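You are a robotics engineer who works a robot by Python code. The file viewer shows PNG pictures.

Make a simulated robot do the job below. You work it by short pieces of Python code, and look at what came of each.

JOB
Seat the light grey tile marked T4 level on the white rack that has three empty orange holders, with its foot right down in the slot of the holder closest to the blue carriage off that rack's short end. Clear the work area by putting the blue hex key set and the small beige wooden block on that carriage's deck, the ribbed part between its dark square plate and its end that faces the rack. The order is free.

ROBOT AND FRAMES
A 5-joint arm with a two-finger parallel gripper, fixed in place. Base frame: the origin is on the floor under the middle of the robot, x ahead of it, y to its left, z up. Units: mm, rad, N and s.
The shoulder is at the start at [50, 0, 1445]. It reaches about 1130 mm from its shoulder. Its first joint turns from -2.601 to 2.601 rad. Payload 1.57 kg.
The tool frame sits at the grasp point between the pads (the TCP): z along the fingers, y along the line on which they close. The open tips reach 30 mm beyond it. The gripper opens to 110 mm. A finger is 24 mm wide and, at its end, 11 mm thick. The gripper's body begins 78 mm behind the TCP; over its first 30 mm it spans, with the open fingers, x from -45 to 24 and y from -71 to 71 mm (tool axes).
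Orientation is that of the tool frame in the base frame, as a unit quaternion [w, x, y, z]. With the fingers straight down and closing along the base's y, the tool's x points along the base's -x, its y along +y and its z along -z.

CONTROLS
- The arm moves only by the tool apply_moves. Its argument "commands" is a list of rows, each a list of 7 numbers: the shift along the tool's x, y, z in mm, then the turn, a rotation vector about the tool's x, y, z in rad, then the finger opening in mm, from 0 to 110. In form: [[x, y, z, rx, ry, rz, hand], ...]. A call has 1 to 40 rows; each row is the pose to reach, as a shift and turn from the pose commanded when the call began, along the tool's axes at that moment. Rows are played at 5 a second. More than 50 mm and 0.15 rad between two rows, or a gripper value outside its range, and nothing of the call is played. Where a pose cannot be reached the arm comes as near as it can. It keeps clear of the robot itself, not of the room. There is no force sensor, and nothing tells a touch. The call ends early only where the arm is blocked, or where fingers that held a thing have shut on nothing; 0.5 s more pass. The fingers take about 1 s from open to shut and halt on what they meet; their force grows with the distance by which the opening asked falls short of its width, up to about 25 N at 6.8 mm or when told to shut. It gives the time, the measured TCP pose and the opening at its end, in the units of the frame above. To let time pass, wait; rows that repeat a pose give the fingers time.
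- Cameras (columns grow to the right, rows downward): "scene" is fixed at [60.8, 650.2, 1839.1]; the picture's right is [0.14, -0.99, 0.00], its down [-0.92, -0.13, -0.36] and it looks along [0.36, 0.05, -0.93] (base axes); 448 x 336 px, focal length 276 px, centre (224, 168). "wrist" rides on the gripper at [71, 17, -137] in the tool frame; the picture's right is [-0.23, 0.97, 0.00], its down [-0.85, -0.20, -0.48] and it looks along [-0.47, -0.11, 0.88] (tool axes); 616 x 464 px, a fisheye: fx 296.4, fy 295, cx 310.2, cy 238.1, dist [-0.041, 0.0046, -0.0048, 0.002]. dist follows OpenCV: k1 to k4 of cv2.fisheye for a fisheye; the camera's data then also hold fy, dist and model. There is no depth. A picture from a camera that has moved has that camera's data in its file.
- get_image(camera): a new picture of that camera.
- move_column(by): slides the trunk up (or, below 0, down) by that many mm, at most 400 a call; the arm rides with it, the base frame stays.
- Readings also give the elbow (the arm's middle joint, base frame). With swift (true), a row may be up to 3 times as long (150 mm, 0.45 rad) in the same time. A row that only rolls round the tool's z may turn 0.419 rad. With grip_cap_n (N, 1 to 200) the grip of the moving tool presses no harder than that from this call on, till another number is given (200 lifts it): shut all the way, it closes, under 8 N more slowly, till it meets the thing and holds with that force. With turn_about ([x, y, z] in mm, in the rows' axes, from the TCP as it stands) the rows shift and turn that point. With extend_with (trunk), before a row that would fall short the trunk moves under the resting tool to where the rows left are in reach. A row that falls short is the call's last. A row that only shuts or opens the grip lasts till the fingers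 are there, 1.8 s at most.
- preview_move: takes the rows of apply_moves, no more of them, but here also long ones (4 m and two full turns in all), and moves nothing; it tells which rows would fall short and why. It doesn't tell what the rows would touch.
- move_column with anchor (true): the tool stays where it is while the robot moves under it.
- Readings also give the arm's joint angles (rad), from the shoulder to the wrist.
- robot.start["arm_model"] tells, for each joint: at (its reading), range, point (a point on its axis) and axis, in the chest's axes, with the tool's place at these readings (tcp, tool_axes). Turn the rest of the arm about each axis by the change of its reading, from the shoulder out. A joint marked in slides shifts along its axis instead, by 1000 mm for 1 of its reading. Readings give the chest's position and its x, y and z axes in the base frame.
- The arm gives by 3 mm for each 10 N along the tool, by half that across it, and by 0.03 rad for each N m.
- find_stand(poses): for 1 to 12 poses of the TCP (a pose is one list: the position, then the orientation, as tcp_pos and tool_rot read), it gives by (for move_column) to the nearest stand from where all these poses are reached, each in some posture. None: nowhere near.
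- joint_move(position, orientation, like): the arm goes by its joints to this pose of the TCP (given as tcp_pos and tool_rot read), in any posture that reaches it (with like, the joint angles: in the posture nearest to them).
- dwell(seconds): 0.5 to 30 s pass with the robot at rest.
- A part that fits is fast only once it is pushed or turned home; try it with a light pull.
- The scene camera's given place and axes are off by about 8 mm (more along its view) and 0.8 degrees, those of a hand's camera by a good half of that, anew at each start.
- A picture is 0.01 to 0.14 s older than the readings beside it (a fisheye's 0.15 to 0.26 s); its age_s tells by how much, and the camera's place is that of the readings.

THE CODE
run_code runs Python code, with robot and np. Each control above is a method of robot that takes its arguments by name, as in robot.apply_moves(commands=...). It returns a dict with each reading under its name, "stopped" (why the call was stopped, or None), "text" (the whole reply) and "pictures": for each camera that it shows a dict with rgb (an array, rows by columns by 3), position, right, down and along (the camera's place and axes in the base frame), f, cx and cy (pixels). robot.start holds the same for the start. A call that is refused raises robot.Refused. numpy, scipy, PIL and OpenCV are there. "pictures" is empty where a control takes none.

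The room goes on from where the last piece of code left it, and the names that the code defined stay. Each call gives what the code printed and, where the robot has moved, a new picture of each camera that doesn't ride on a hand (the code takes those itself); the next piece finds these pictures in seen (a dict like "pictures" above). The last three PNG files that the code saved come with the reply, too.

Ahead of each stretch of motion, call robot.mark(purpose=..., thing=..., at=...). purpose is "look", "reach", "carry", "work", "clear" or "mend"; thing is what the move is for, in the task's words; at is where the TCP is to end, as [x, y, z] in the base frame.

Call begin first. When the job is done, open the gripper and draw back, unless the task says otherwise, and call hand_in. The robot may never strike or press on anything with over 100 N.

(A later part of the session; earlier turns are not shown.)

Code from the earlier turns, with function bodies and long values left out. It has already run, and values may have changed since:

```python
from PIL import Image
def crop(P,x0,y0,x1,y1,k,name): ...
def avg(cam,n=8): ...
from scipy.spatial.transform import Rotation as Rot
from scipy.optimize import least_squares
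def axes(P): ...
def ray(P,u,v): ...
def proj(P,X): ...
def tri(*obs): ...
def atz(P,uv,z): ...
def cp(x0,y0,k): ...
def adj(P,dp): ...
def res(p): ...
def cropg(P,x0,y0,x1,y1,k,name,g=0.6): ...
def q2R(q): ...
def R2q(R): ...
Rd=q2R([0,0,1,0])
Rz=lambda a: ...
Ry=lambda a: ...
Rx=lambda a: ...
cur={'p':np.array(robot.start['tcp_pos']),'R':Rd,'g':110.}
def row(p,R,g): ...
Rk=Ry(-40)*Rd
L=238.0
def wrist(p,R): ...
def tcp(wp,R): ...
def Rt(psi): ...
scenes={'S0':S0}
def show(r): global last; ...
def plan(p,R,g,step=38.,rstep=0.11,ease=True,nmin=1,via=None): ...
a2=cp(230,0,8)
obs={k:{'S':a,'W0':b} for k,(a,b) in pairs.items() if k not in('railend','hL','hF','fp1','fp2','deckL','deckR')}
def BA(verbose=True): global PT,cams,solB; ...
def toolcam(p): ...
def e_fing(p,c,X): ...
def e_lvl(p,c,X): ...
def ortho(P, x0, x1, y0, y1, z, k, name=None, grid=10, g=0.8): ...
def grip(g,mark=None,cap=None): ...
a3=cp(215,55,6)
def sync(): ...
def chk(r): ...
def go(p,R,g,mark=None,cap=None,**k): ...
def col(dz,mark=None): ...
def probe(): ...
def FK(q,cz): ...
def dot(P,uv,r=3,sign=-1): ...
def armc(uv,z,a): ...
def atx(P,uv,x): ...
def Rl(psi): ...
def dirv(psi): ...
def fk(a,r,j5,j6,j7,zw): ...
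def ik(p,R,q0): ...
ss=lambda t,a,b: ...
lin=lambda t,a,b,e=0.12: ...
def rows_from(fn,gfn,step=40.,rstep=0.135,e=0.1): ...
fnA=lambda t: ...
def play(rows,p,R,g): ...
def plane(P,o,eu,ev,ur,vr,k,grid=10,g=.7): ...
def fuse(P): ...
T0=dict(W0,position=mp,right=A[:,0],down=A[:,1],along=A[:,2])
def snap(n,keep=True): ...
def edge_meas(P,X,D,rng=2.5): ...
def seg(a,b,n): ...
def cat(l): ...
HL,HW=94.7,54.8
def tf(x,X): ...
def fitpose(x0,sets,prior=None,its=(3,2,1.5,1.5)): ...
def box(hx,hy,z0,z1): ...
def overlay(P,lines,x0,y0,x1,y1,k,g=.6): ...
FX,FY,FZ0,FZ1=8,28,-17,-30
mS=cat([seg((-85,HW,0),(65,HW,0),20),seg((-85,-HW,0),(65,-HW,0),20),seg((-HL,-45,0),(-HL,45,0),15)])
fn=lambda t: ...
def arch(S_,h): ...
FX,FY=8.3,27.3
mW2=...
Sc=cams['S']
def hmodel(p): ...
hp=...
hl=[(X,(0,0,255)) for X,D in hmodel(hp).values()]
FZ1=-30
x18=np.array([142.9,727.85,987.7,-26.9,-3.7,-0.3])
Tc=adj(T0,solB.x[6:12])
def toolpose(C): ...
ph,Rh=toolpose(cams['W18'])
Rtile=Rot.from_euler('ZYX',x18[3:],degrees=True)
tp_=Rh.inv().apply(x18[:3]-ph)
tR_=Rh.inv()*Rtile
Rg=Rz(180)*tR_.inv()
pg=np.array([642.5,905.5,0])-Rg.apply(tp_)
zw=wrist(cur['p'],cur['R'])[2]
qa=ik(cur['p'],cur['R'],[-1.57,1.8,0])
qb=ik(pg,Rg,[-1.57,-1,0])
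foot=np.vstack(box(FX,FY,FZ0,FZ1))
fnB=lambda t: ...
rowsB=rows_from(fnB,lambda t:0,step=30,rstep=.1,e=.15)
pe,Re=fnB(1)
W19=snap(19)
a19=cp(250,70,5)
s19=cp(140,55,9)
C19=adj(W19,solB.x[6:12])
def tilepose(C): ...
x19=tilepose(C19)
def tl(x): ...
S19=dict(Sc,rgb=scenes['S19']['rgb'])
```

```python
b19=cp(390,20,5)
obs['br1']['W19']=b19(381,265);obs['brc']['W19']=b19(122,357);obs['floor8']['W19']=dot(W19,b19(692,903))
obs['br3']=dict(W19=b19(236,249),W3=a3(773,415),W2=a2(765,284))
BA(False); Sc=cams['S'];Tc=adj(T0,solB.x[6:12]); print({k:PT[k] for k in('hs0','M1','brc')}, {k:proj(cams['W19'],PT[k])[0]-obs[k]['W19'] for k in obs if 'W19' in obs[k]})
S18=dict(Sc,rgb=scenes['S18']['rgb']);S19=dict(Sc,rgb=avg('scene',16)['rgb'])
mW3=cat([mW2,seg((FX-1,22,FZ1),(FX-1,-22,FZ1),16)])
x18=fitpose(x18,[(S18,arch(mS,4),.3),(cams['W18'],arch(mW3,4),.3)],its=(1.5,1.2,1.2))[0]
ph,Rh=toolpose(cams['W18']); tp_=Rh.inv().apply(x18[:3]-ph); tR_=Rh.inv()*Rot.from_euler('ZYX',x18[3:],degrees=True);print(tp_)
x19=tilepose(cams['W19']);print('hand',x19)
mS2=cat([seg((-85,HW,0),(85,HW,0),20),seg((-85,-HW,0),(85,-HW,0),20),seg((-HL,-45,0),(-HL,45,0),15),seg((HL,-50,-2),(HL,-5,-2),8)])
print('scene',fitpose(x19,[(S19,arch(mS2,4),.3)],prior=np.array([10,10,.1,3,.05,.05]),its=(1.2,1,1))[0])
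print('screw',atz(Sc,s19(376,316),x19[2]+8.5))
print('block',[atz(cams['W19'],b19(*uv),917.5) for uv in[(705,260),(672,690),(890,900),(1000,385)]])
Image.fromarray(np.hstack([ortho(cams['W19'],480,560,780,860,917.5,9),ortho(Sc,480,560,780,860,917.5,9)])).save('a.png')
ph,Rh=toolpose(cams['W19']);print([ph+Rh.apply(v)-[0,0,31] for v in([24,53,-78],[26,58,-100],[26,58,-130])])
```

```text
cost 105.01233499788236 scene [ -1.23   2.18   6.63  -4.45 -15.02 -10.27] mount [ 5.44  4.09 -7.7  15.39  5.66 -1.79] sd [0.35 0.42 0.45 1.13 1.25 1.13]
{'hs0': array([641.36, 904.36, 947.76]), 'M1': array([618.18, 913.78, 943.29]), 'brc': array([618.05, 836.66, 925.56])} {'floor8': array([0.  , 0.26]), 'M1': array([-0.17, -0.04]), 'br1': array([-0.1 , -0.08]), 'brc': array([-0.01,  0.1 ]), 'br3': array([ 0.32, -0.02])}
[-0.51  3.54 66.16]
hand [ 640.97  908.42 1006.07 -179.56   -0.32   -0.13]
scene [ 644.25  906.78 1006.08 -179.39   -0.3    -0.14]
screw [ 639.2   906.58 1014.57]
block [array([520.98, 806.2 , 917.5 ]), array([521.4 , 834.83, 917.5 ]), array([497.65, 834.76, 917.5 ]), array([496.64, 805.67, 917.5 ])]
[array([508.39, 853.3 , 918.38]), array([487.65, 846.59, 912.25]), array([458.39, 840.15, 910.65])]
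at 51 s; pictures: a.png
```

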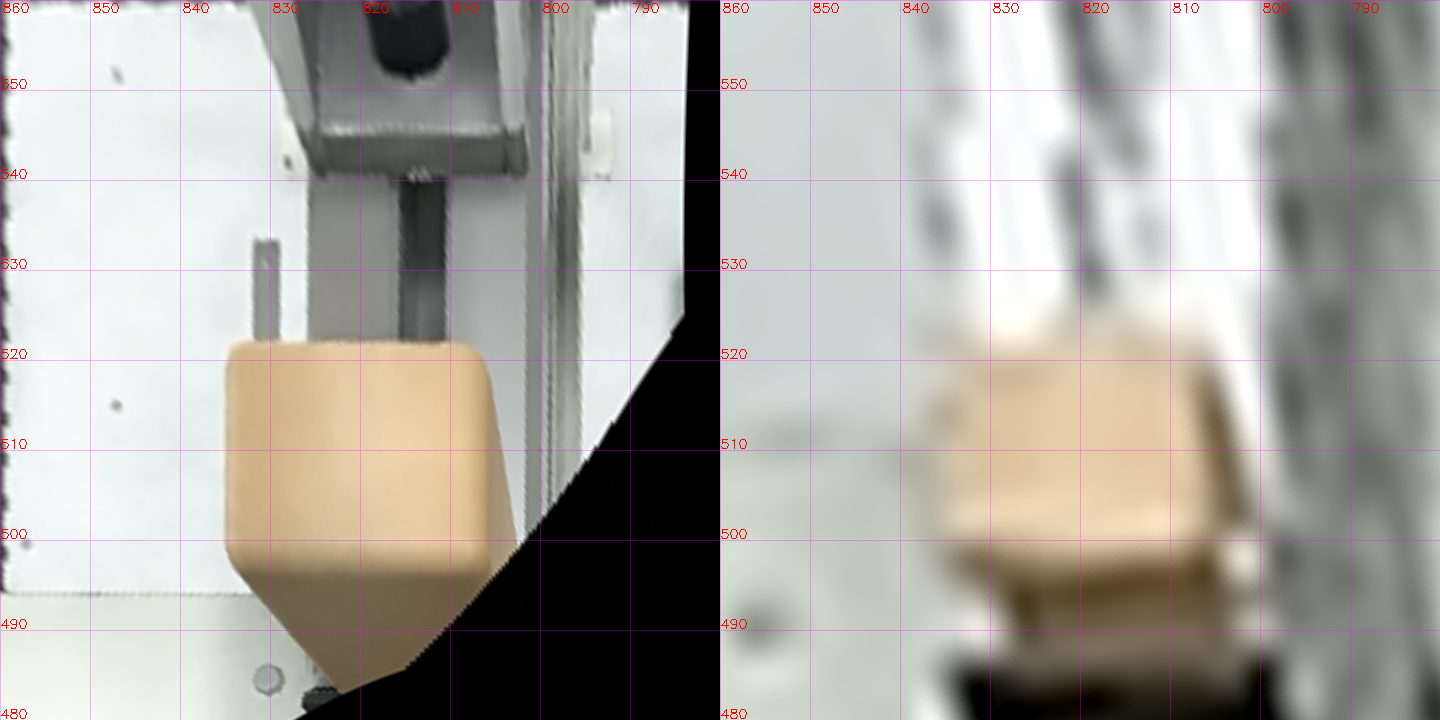

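```python
def shift_tile(d,yaw=0,pitch=0,n=2):
    c=cur['p']+cur['R'].apply(tp_); Rr=Rz(yaw)*Ry(pitch); R=Rr*cur['R']; p=c+np.r_[d,0]+Rr.apply(cur['p']-c)
    return go(p,R,0,nmin=n)
robot.mark(purpose='carry',thing='light grey tile marked T4',at=[580.5,890,976])
shift_tile([2.5,-2.0],-0.4)
col(-14)
W20=snap(20); C20=adj(W20,solB.x[6:12]); x20=tilepose(C20); print(x20)
S20=dict(Sc,rgb=avg('scene',12)['rgb'])
Image.fromarray(np.hstack([overlay(C20,hl+tl(x20),260,90,440,270,5,.7),overlay(S20,tl(x20),150,60,225,135,12,1)])).save('a.png')
cropg(W20,300,20,520,250,5,'b.png',.8)
```

```text
None t 52.0 tcp [578.3, 891.3, 1007.1] [0.561, -0.537, 0.429, -0.462] g 4.2 q [-1.234, 0.0, 0.0, 0.374, -1.637, -1.028, 0.016] chest [-0.9, -0.7, 993.8]
 cmd [ 580.37  889.84 1007.23] 2
None t 52.7 tcp [578.0, 891.1, 992.3] [0.561, -0.536, 0.428, -0.463] g 4.2 q [-1.234, 0.0, 0.0, 0.374, -1.637, -1.028, 0.017] chest [0.2, 0.4, 980.0]
 cmd [580.37 889.84 993.23]
[643.22 904.84 992.47 179.87  -0.06  -0.1 ]
at 53 s; pictures: scene, w.png, a.png, b.png
```

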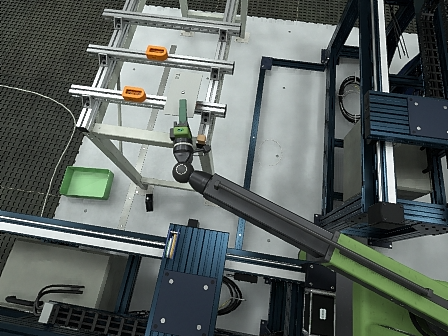

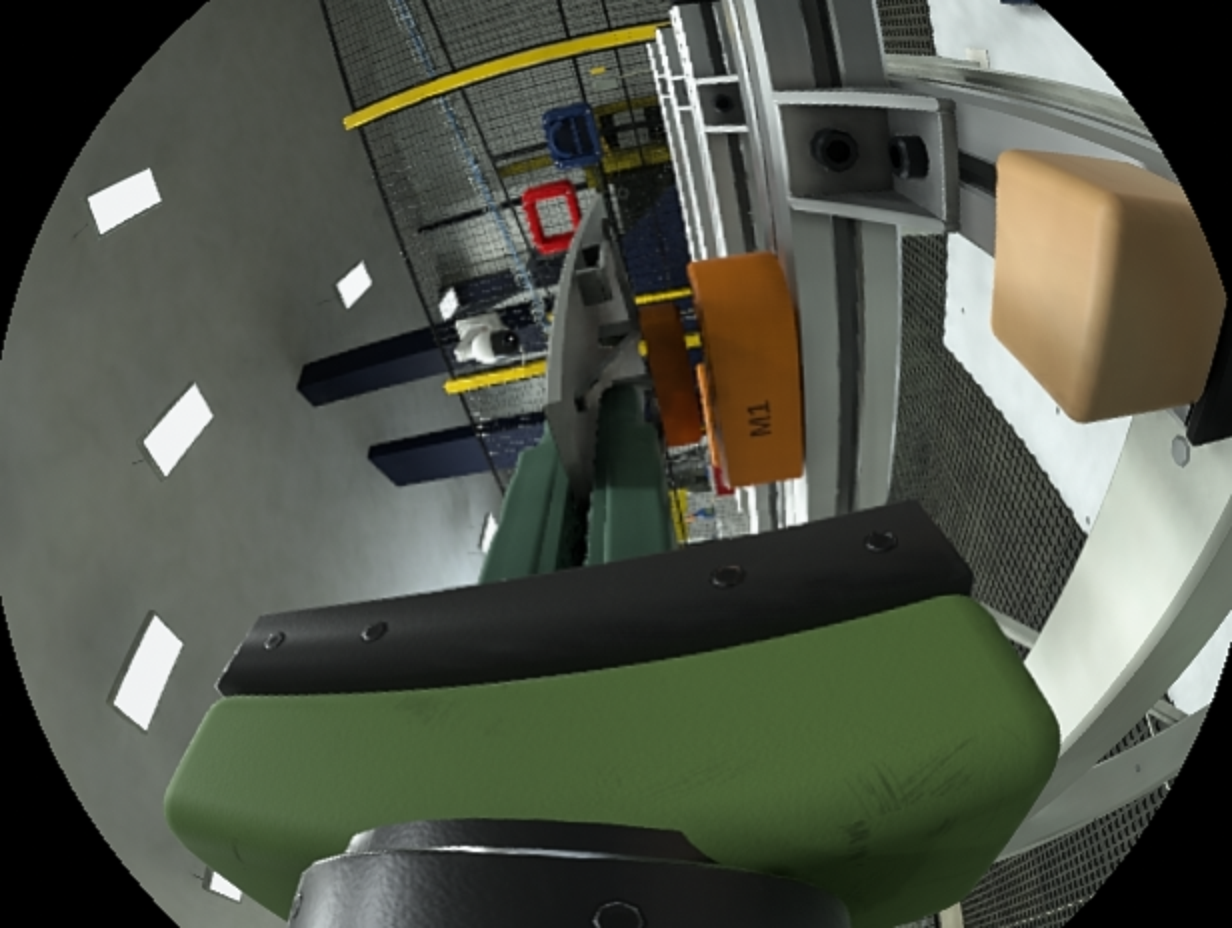

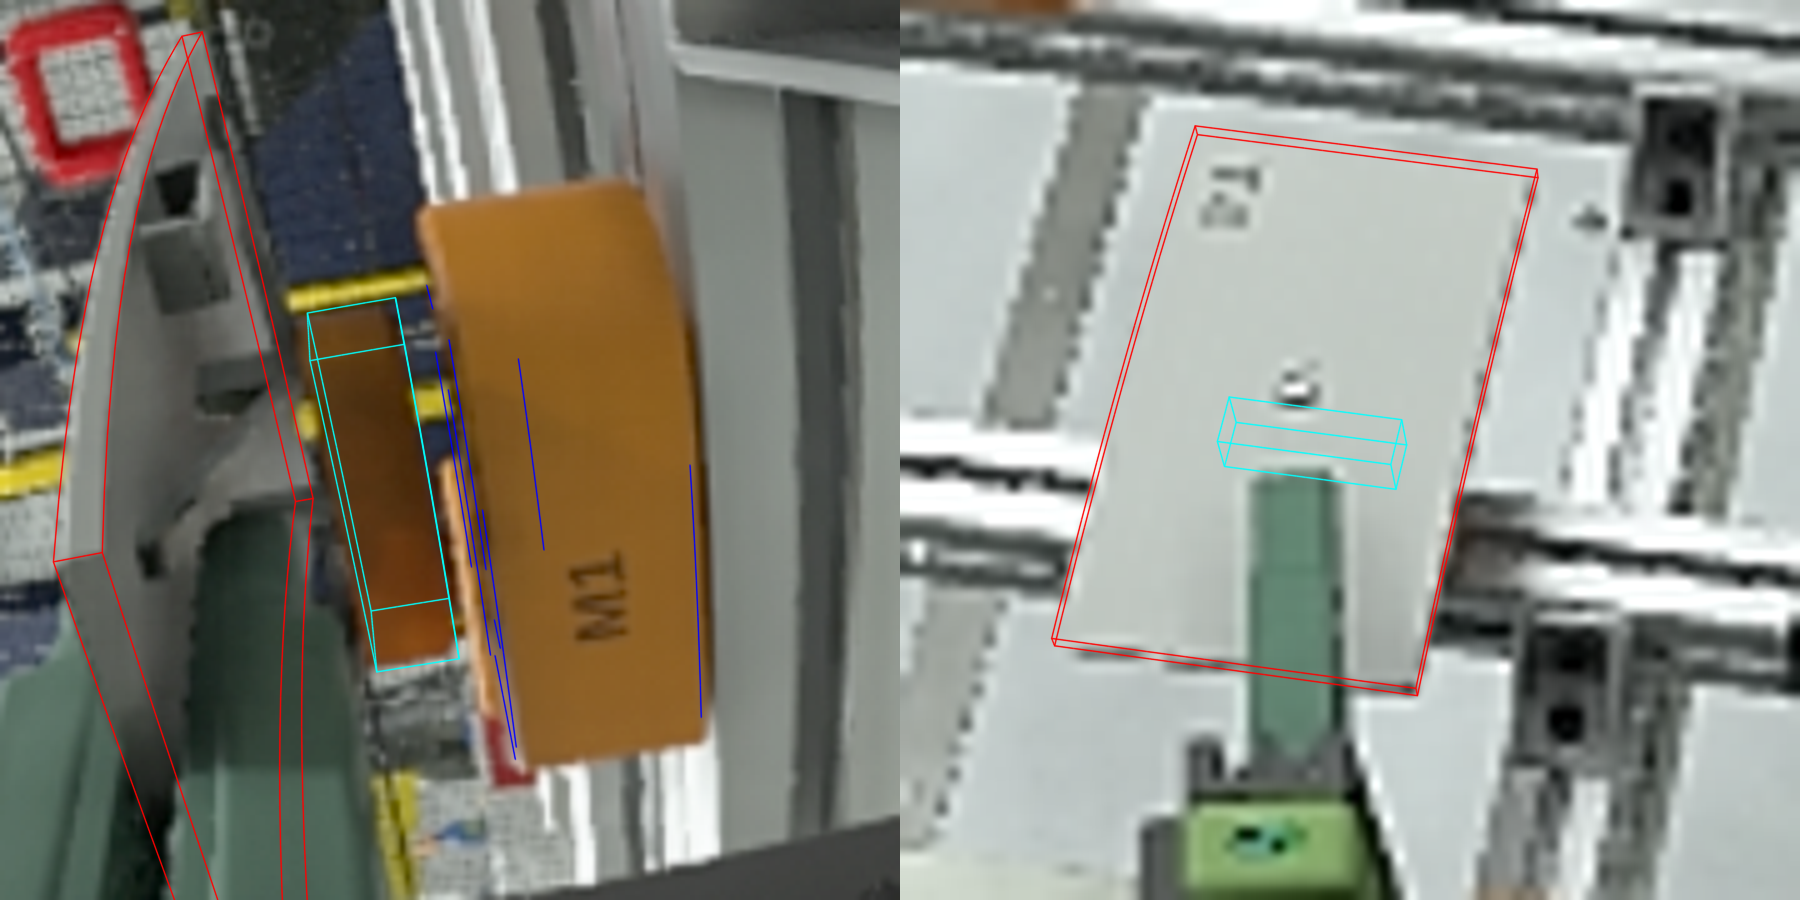

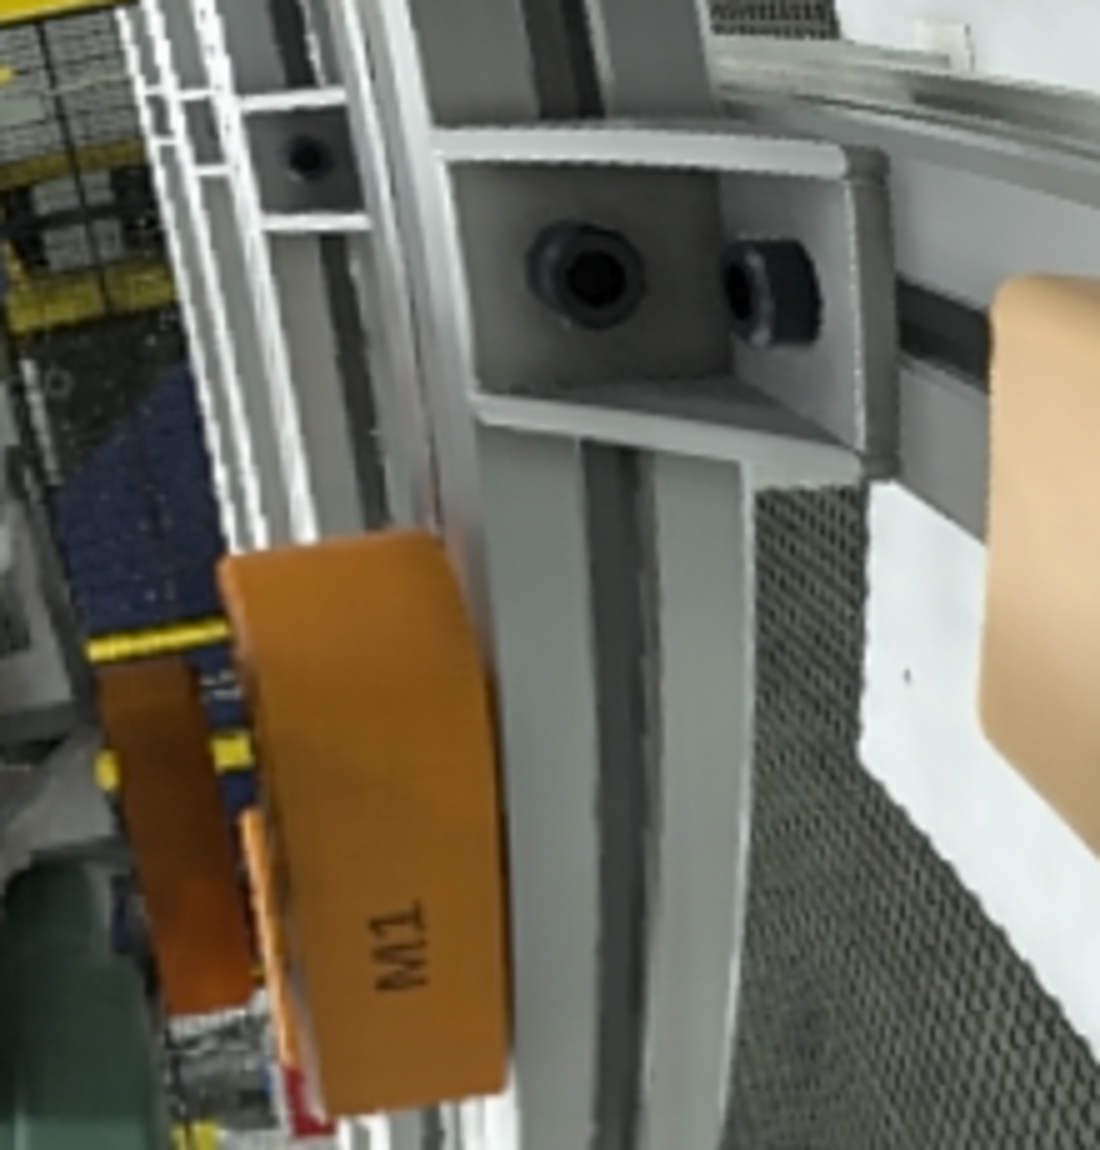

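```python
def pnp(P,ob):
    m=solB.x[6:12]; X=np.array([PT[k] for k in ob]); U=np.array(list(ob.values()))
    s=least_squares(lambda d:np.r_[((proj(adj(P,m+d),X)-U)/.3).ravel(),d/[.8,.8,.8,.002,.002,.002]],np.zeros(6),x_scale='jac'); print('pnp',s.x*[1,1,1,1e3,1e3,1e3],round(s.cost,1)); return adj(P,m+s.x)
b20=cp(300,20,5)
ob20=dict(M1=b20(401,947),br1=b20(738,288),br3=b20(594,279),brc=b20(479,394))
C20=pnp(W20,ob20); x20=tilepose(C20); print(x20,hp[:4], 'lateral',(x20[:2]-hp[:2])@[-.488,.873])
s20=cp(150,60,12); print(atz(Sc,s20(396,388),x20[2]+8.5))
```

```text
pnp [-1.1   0.79  0.16 -0.46 -2.07  0.93] 5.8
[642.75 905.27 994.13 179.89  -0.    -0.22] [642.88 906.04 957.71   0.14] lateral -0.6112781459538619
[ 638.89  903.89 1002.63]
at 53 s; pictures: none, as the robot has not moved
```

```python
col(-19.5,mark=('work','light grey tile marked T4'))
W21=snap(21); C21=adj(W21,solB.x[6:12]); x21=tilepose(C21); print(x21)
S21=dict(Sc,rgb=avg('scene',12)['rgb'])
Image.fromarray(np.hstack([overlay(C21,hl+tl(x21),260,90,440,270,5,.7),overlay(S21,tl(x21),150,60,225,135,12,1)])).save('a.png')
cropg(W21,280,20,500,250,5,'b.png',.7)
```

```text
None t 53.7 tcp [578.6, 891.0, 976.8] [0.565, -0.532, 0.426, -0.465] g 4.0 q [-1.232, 0.0, 0.0, 0.374, -1.651, -1.026, 0.026] chest [-0.4, -0.1, 959.6]
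 cmd [580.37 889.84 973.73]
[643.78 904.38 977.26 179.85   0.58  -0.41]
at 54 s; pictures: scene, w.png, a.png, b.png
```

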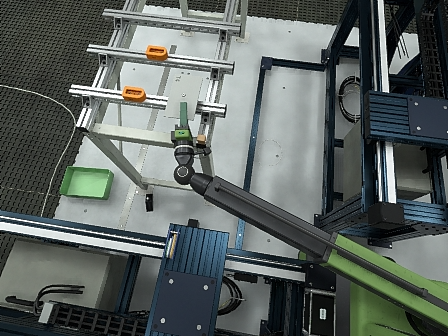

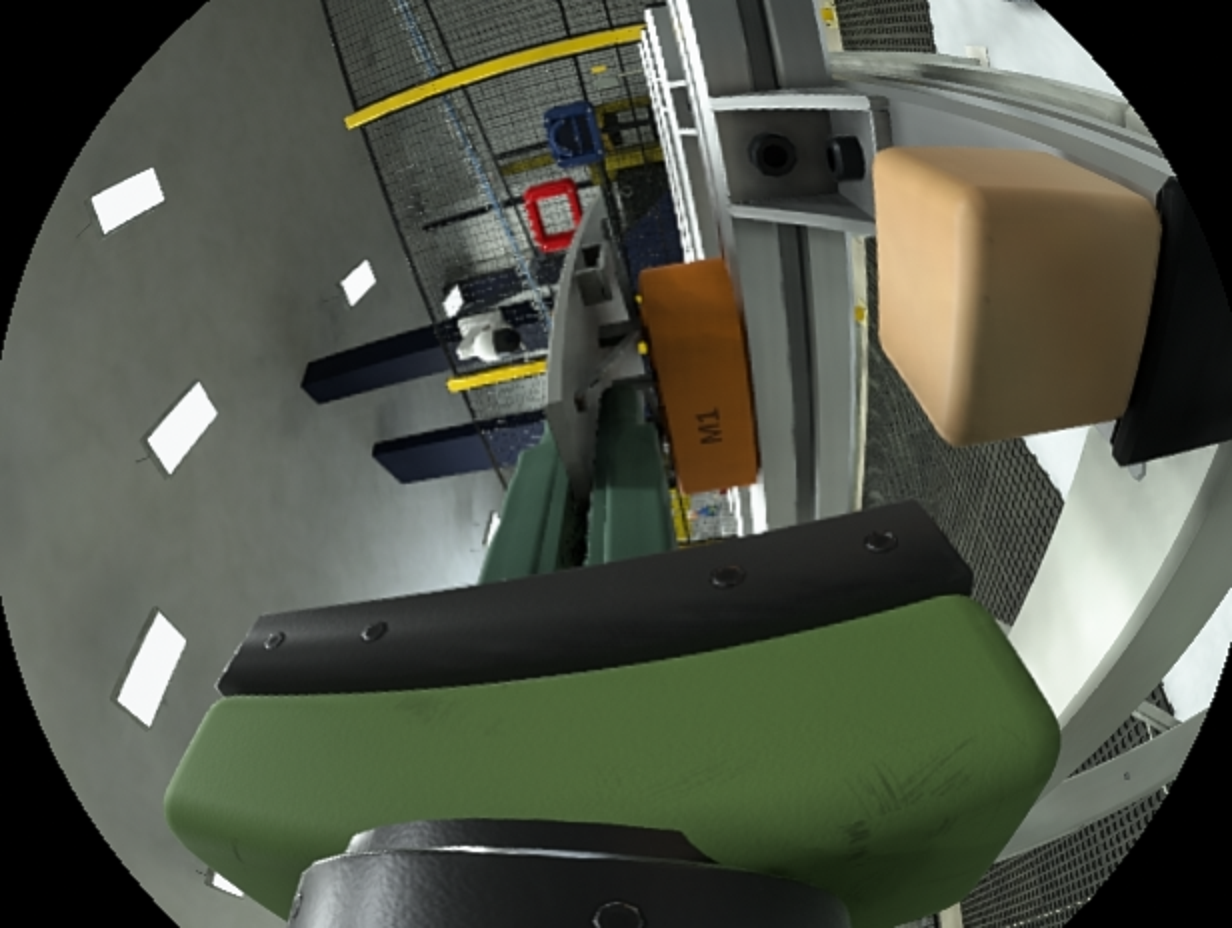

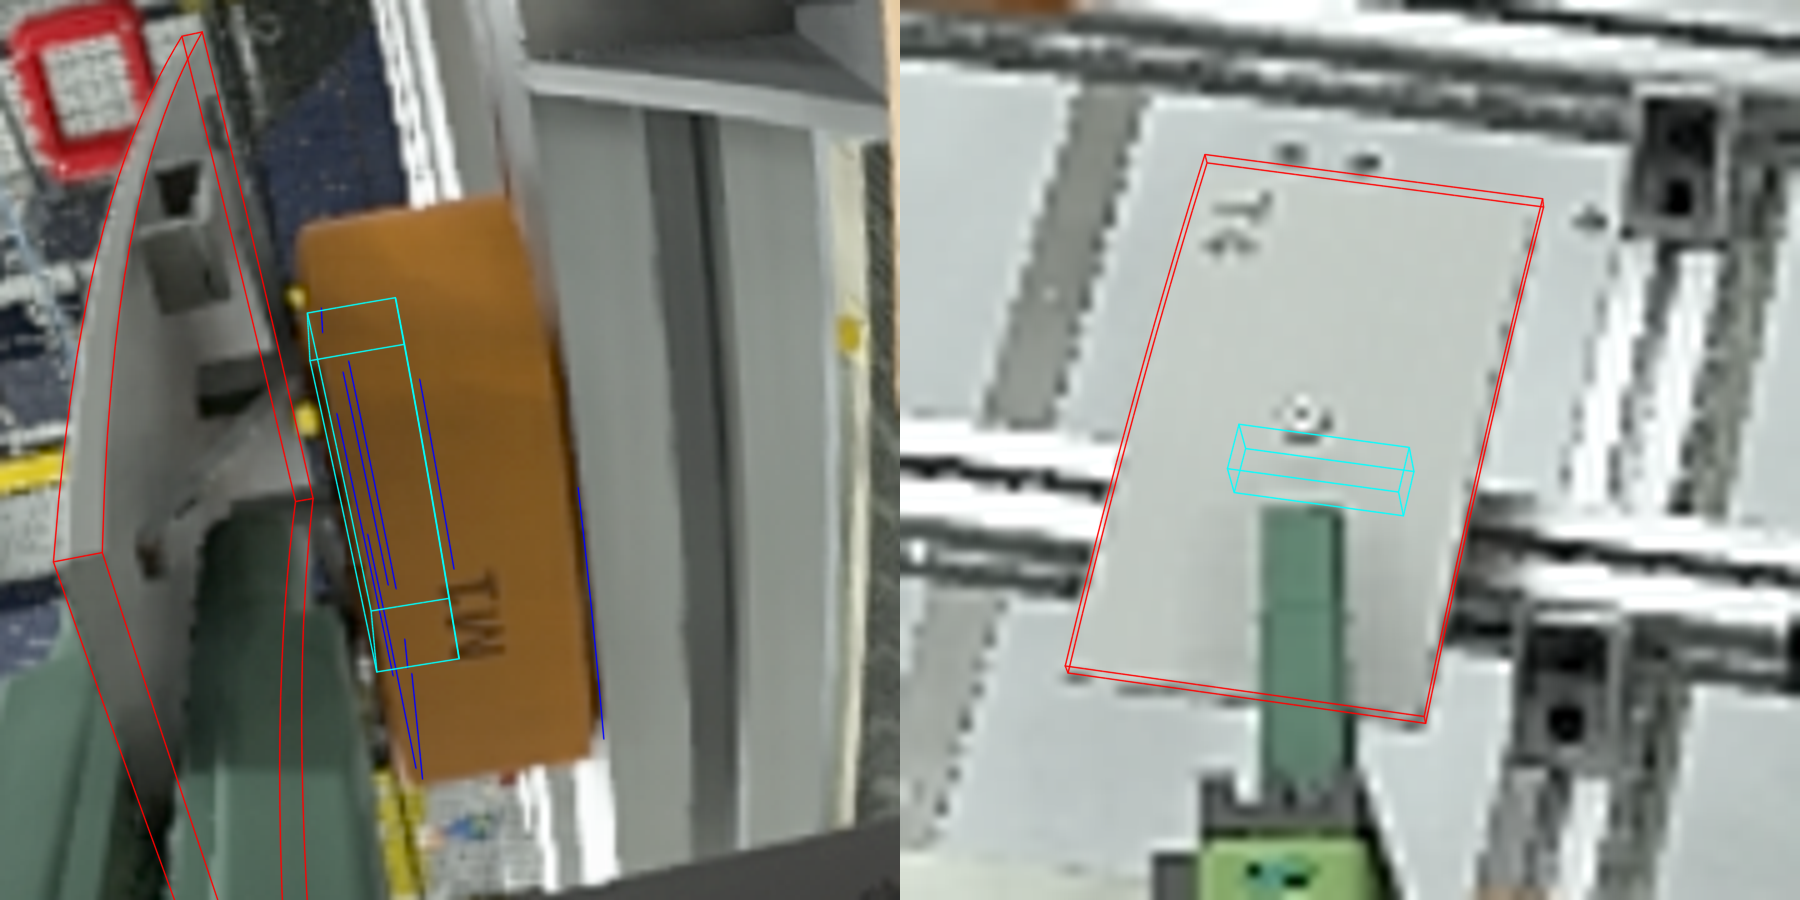

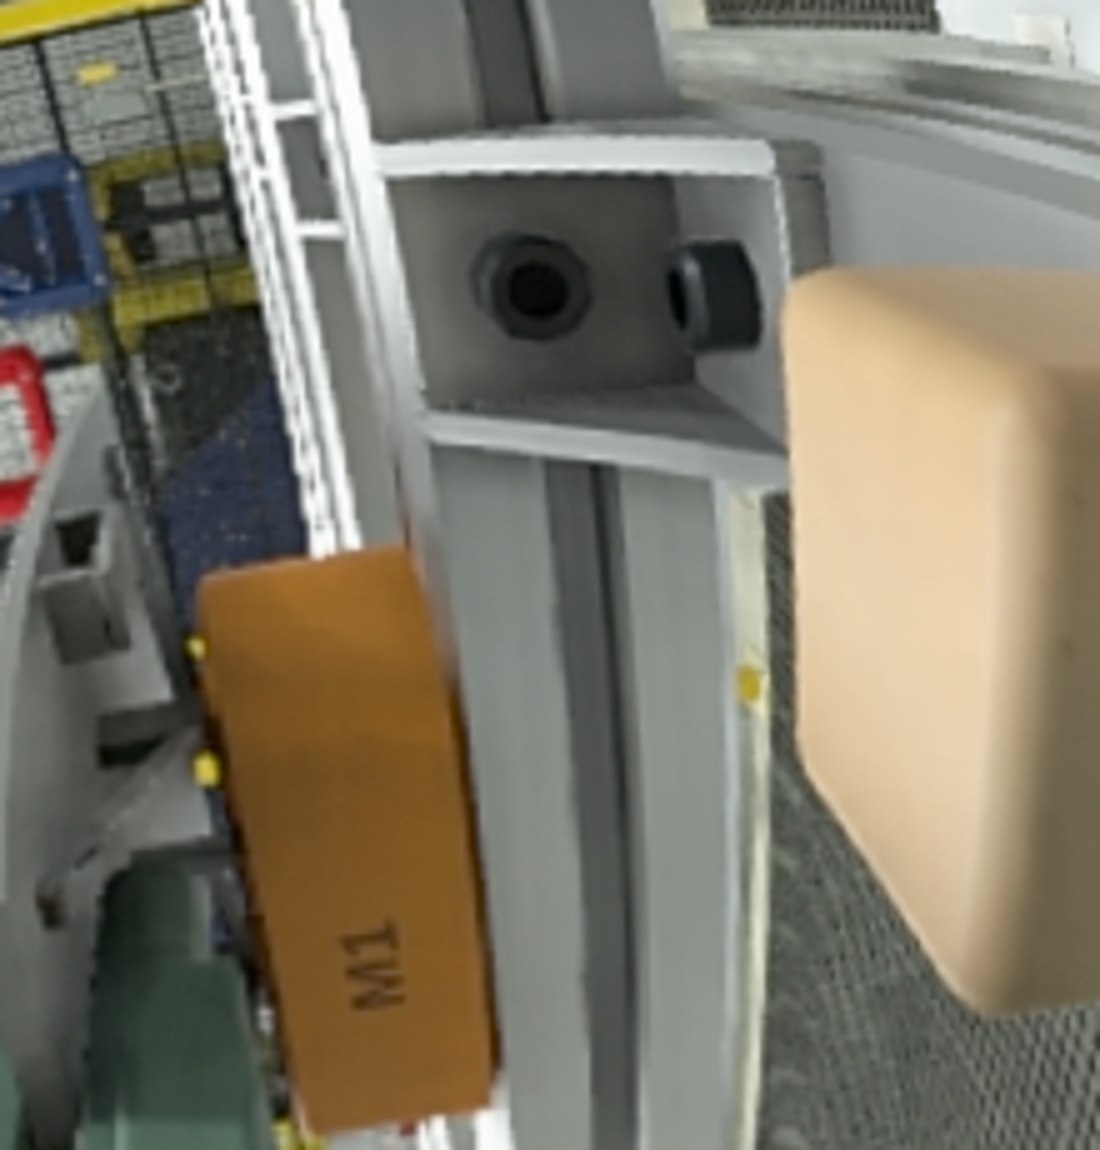

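```python
b21=cp(280,20,5)
C21=pnp(W21,dict(M1=b21(373,965),br1=b21(679,293),br3=b21(537,290),brc=b21(428,408))); x21=tilepose(C21); print(x21,'foot bottom',x21[2]+FZ1,'floor',hp[2]-hp[9],'rim',hp[2])
n=np.array([-.488,.873,0])
Image.fromarray(np.vstack([plane(C,[642.7,905.6,0],n,[0,0,1],(-60,60),(935,990),10,5,.55) for C in (C20,C21)])).save('a.png')
```

```text
pnp [ 0.64  1.24 -0.3  -1.65  1.56 -0.23] 5.5
[642.58 905.64 976.51 179.95   0.55  -0.34] foot bottom 946.5130836428482 floor 945.9097937024349 rim 957.7053830709739
at 54 s; pictures: a.png
```

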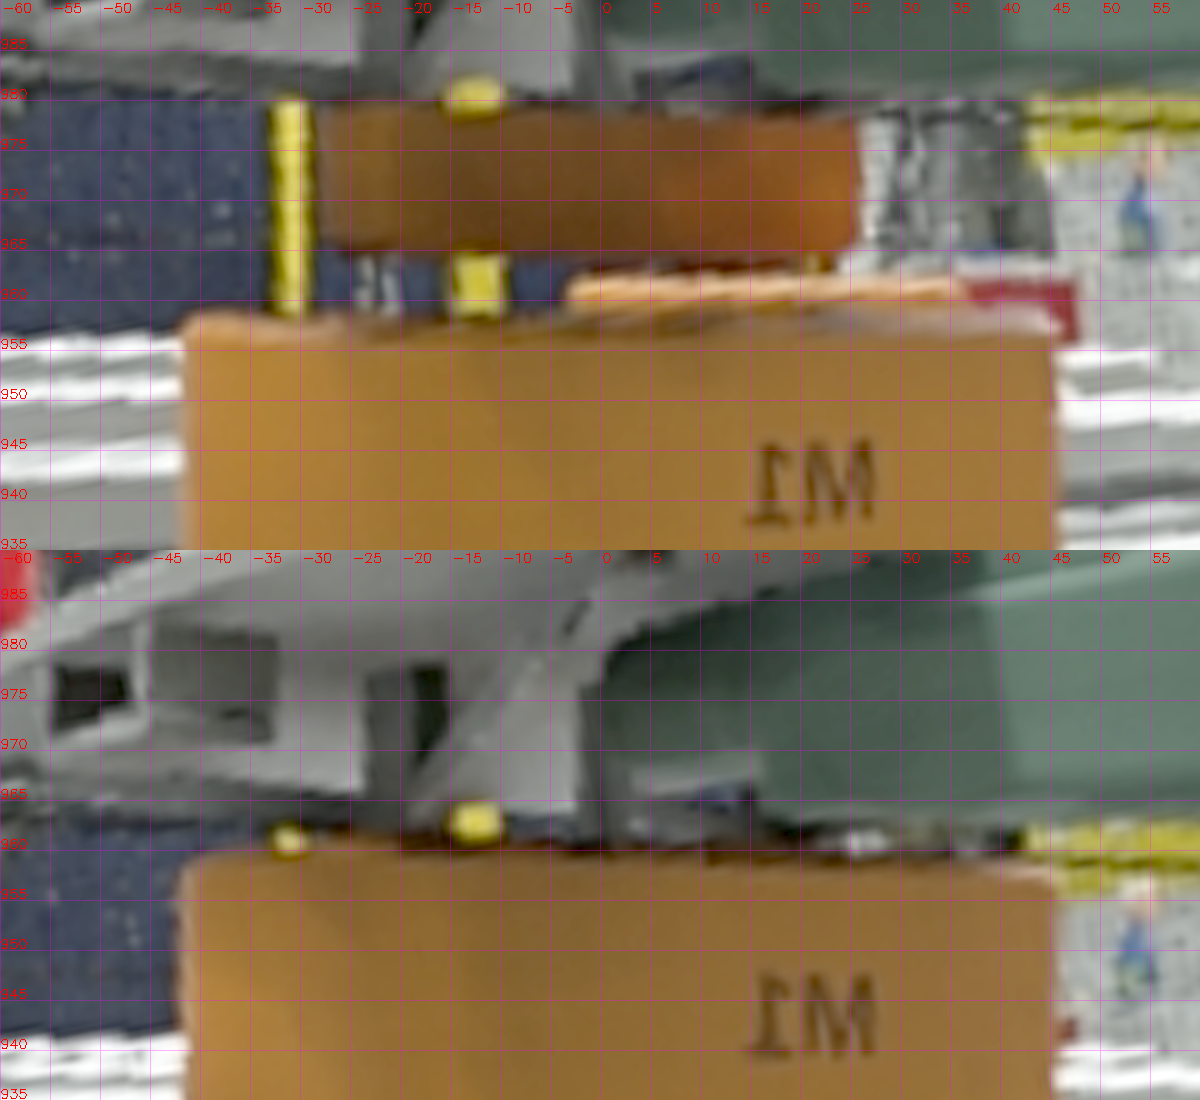

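```python
tgt=cur['p']-80*dirv(11.5)
robot.mark(purpose='clear',thing='light grey tile marked T4',at=[float(v) for v in tgt])
r=chk(grip(21))
if abs(r['tcp_pos'][2]-975)>4.5 or r['grip_width']<17: raise RuntimeError('check')
go(tgt,cur['R'],21,step=22)
W22=snap(22); cropg(W22,240,40,460,260,5,'b.png',.7)
```

```text
None t 54.7 tcp [578.9, 891.8, 973.8] [0.561, -0.537, 0.425, -0.466] g 21.1 q [-1.232, 0.0, 0.0, 0.374, -1.644, -1.025, 0.016] chest [-0.1, 0.2, 959.5]
None t 56.2 tcp [497.3, 874.9, 974.1] [0.56, -0.538, 0.425, -0.464] g 21.1 q [-1.314, 0.0, 0.0, 0.333, -1.637, -1.107, 0.007] chest [-0.2, 0.2, 959.6]
 cmd [501.97 873.89 973.73] 5
at 56 s; pictures: scene, w.png, b.png
```

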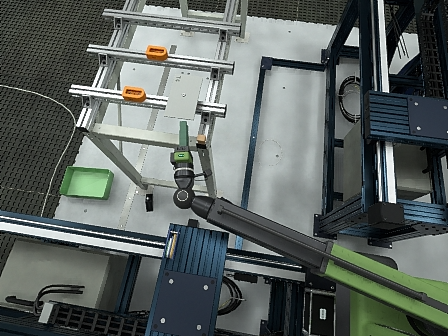

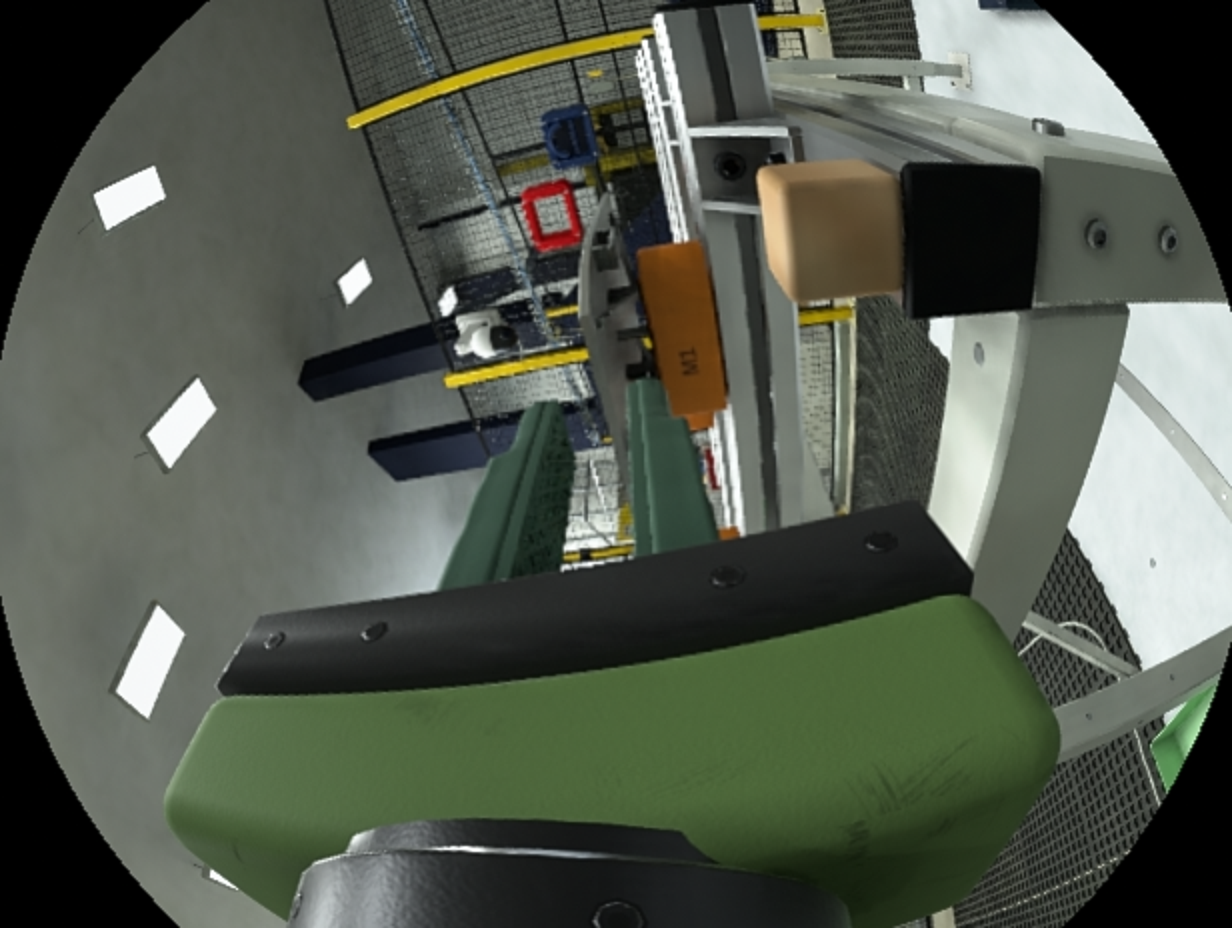

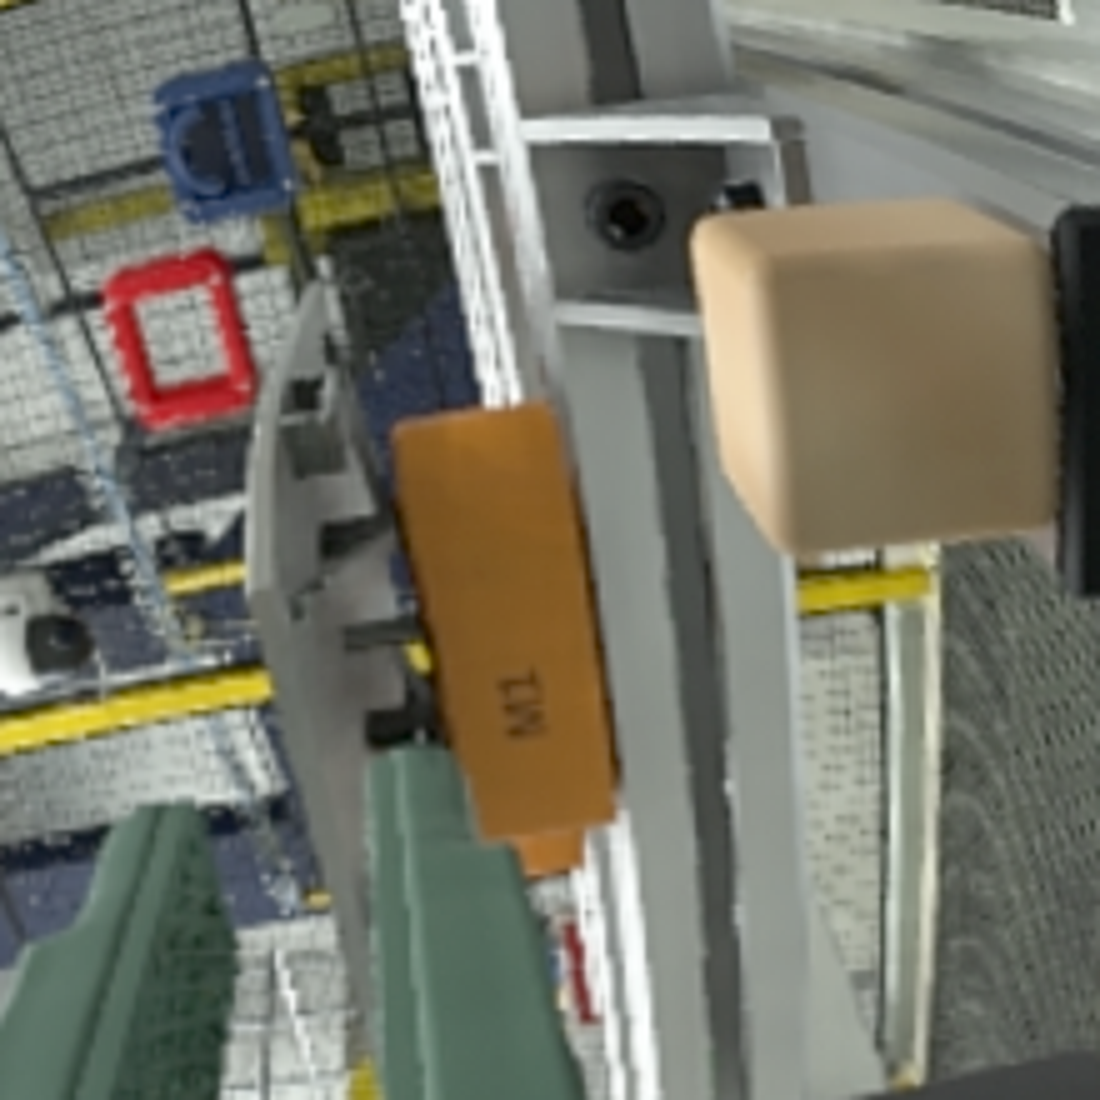

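```python
b22=cp(240,40,5)
C22=pnp(W22,dict(M1=b22(521,704),br3=b22(625,217),brc=b22(557,303)))
xs=np.array([642.7,905.6,976.3,180,0,0])
mW4=cat([seg((HL,50,0),(HL,-10,0),10),seg((85,HW,0),(25,HW,0),10),seg((85,HW,-4),(25,HW,-4),10),seg((-30,HW,0),(-75,HW,0),6),seg((-HL,40,-4),(-HL,10,-4),5)])
print(fitpose(xs,[(C22,arch(mW4,4),.3)],prior=np.array([.3,.3,3,.2,3,3]),its=(1.5,1.2,1))[:2])
bk=[(L_+[509.3,820.5,0],(0,0,255)) for L_ in box(12.6,14.6,887,917.5)]
Image.fromarray(overlay(C22,tl(xs)+bk,270,70,470,260,6,.7)).save('a.png')
print(W22['tp'],(W22['tR']*cur['R'].inv()).as_rotvec()*57.3)
cur['p']=np.r_[(W22['tp'][:2]+[2,-1.5]+cur['p'][:2])/2,cur['p'][2]]; print(probe(),wrist(cur['p'],cur['R']))
```

```text
pnp [ 1.01 -0.5   0.01  0.93  2.14 -0.25] 5.6
(array([642.67, 905.86, 978.09, 180.2 ,   0.8 ,  -0.8 ]), array([0.3 , 0.35, 0.17, 0.26, 0.07, 0.2 ]))
[498.95 874.77 974.6 ] [-0.3  -0.1   0.34]
[np.float64(-4.0), np.float64(-3.0), np.float64(-2.0), np.float64(-1.0), np.float64(0.0), np.float64(1.0), np.float64(2.0), np.float64(3.0)] [268.72 825.82 959.83]
at 56 s; pictures: scene, a.png
```

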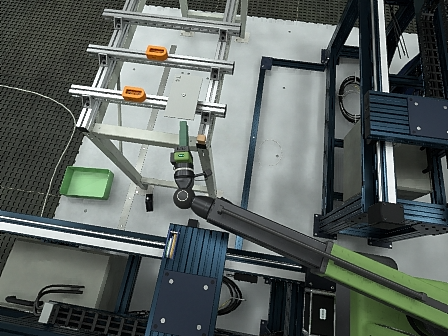

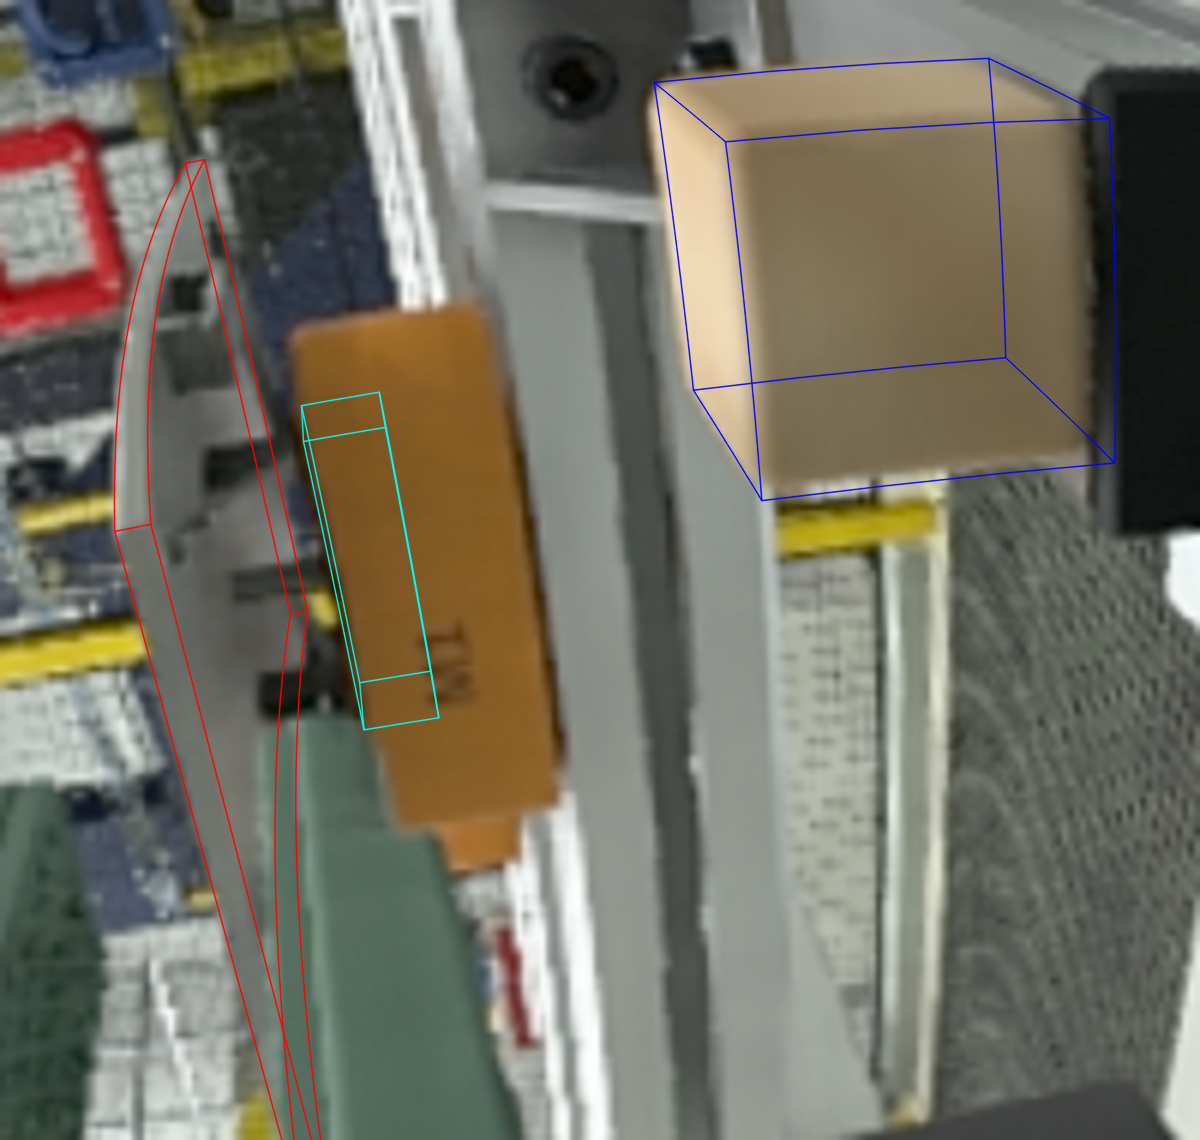

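```python
robot.mark(purpose='reach',thing='small beige wooden block',at=[499,819,925])
col(147.5)
zw=wrist(cur['p'],cur['R'])[2]; p0=cur['p'].copy(); R0=cur['R']
dR=((Ry(-93.4)*Rd).inv()*R0).as_rotvec()
def fnC(t):
    R=Ry(-93.4+53.4*t)*Rd*Rot.from_rotvec(dR*(1-ss(t,0,.7)))
    x=p0[0]+(499-p0[0])*t-22*np.sin(np.pi*t); y=p0[1]+(819-p0[1])*ss(t,0,.65)
    return np.array([x,y,zw+R.apply([0,0,L])[2]]),R
rowsC=rows_from(fnC,lambda t:21+39*ss(t,.1,.6),step=25,rstep=.125,e=.18); print(len(rowsC),[fnC(t)[0] for t in(0,.3,.6,.8,1)])
play(rowsC,*fnC(1),60)
W23=snap(23)
```

```text
None t 58.4 tcp [499.2, 874.7, 1120.9] [0.56, -0.538, 0.425, -0.464] g 21.1 q [-1.314, 0.0, 0.0, 0.333, -1.635, -1.107, 0.007] chest [-0.7, 1.2, 1108.3]
 cmd [ 501.46  873.58 1121.23]
21 [array([ 501.46,  873.58, 1121.23]), array([ 482.92,  849.07, 1065.2 ]), array([479.06, 821.07, 995.94]), array([486.56, 819.  , 956.52]), array([499.  , 819.  , 925.01])]
None t 62.9 tcp [494.8, 818.9, 925.9] [0.343, 0.0, 0.939, 0.0] g 60.1 q [-1.227, 0.0, 0.0, 0.351, -0.668, -1.353, 1.304] chest [-0.7, 1.1, 1108.5]
 cmd [499.   819.   925.01] [34.2   0.   93.97  0.  ]
at 63 s; pictures: scene, w.png
```

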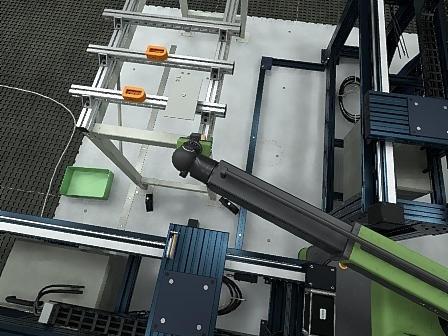

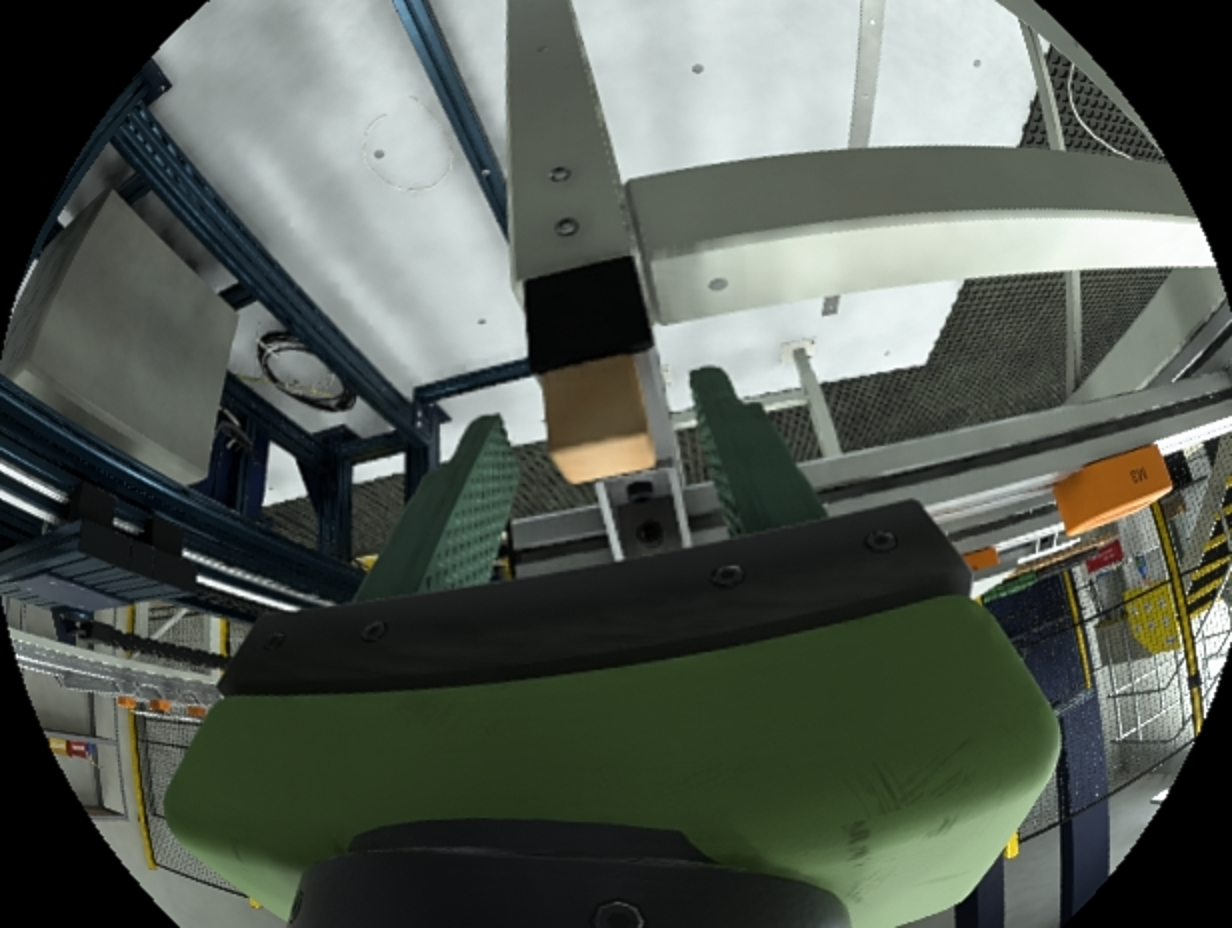

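```python
cur['p']=cur['p']+[-1.5,0,0]
pv=robot.preview_move(commands=plan([132,755,0],Rk,0)[0])['text']; print(pv)
if 'every row' not in pv: raise RuntimeError(pv)
r=chk(grip(0))
if not 24<r['grip_width']<32: raise RuntimeError('grip')
Wg=snap(24,False)
robot.mark(purpose='carry',thing='small beige wooden block',at=[132,755,841])
col(14)
go([132,755,0],Rk,0)
W25=snap(25,False)
```

```text
every row is in reach
None t 63.7 tcp [494.6, 819.0, 925.6] [0.341, 0.0, 0.94, 0.001] g 28.9 q [-1.227, 0.0, 0.0, 0.351, -0.667, -1.353, 1.304] chest [-0.7, 1.1, 1108.5]
None t 64.5 tcp [495.9, 819.3, 939.2] [0.341, -0.001, 0.94, 0.002] g 28.9 q [-1.227, 0.0, 0.0, 0.349, -0.667, -1.353, 1.302] chest [0.4, -0.1, 1121.8]
 cmd [497.5  819.   939.01]
None t 67.5 tcp [131.0, 755.1, 939.3] [0.343, -0.001, 0.939, 0.002] g 28.9 q [-1.665, 0.0, 0.0, 0.237, -0.696, -1.63, 1.642] chest [0.4, -0.1, 1121.5]
 cmd [132.   755.   939.01] 13
at 67 s; pictures: scene, w.png
```

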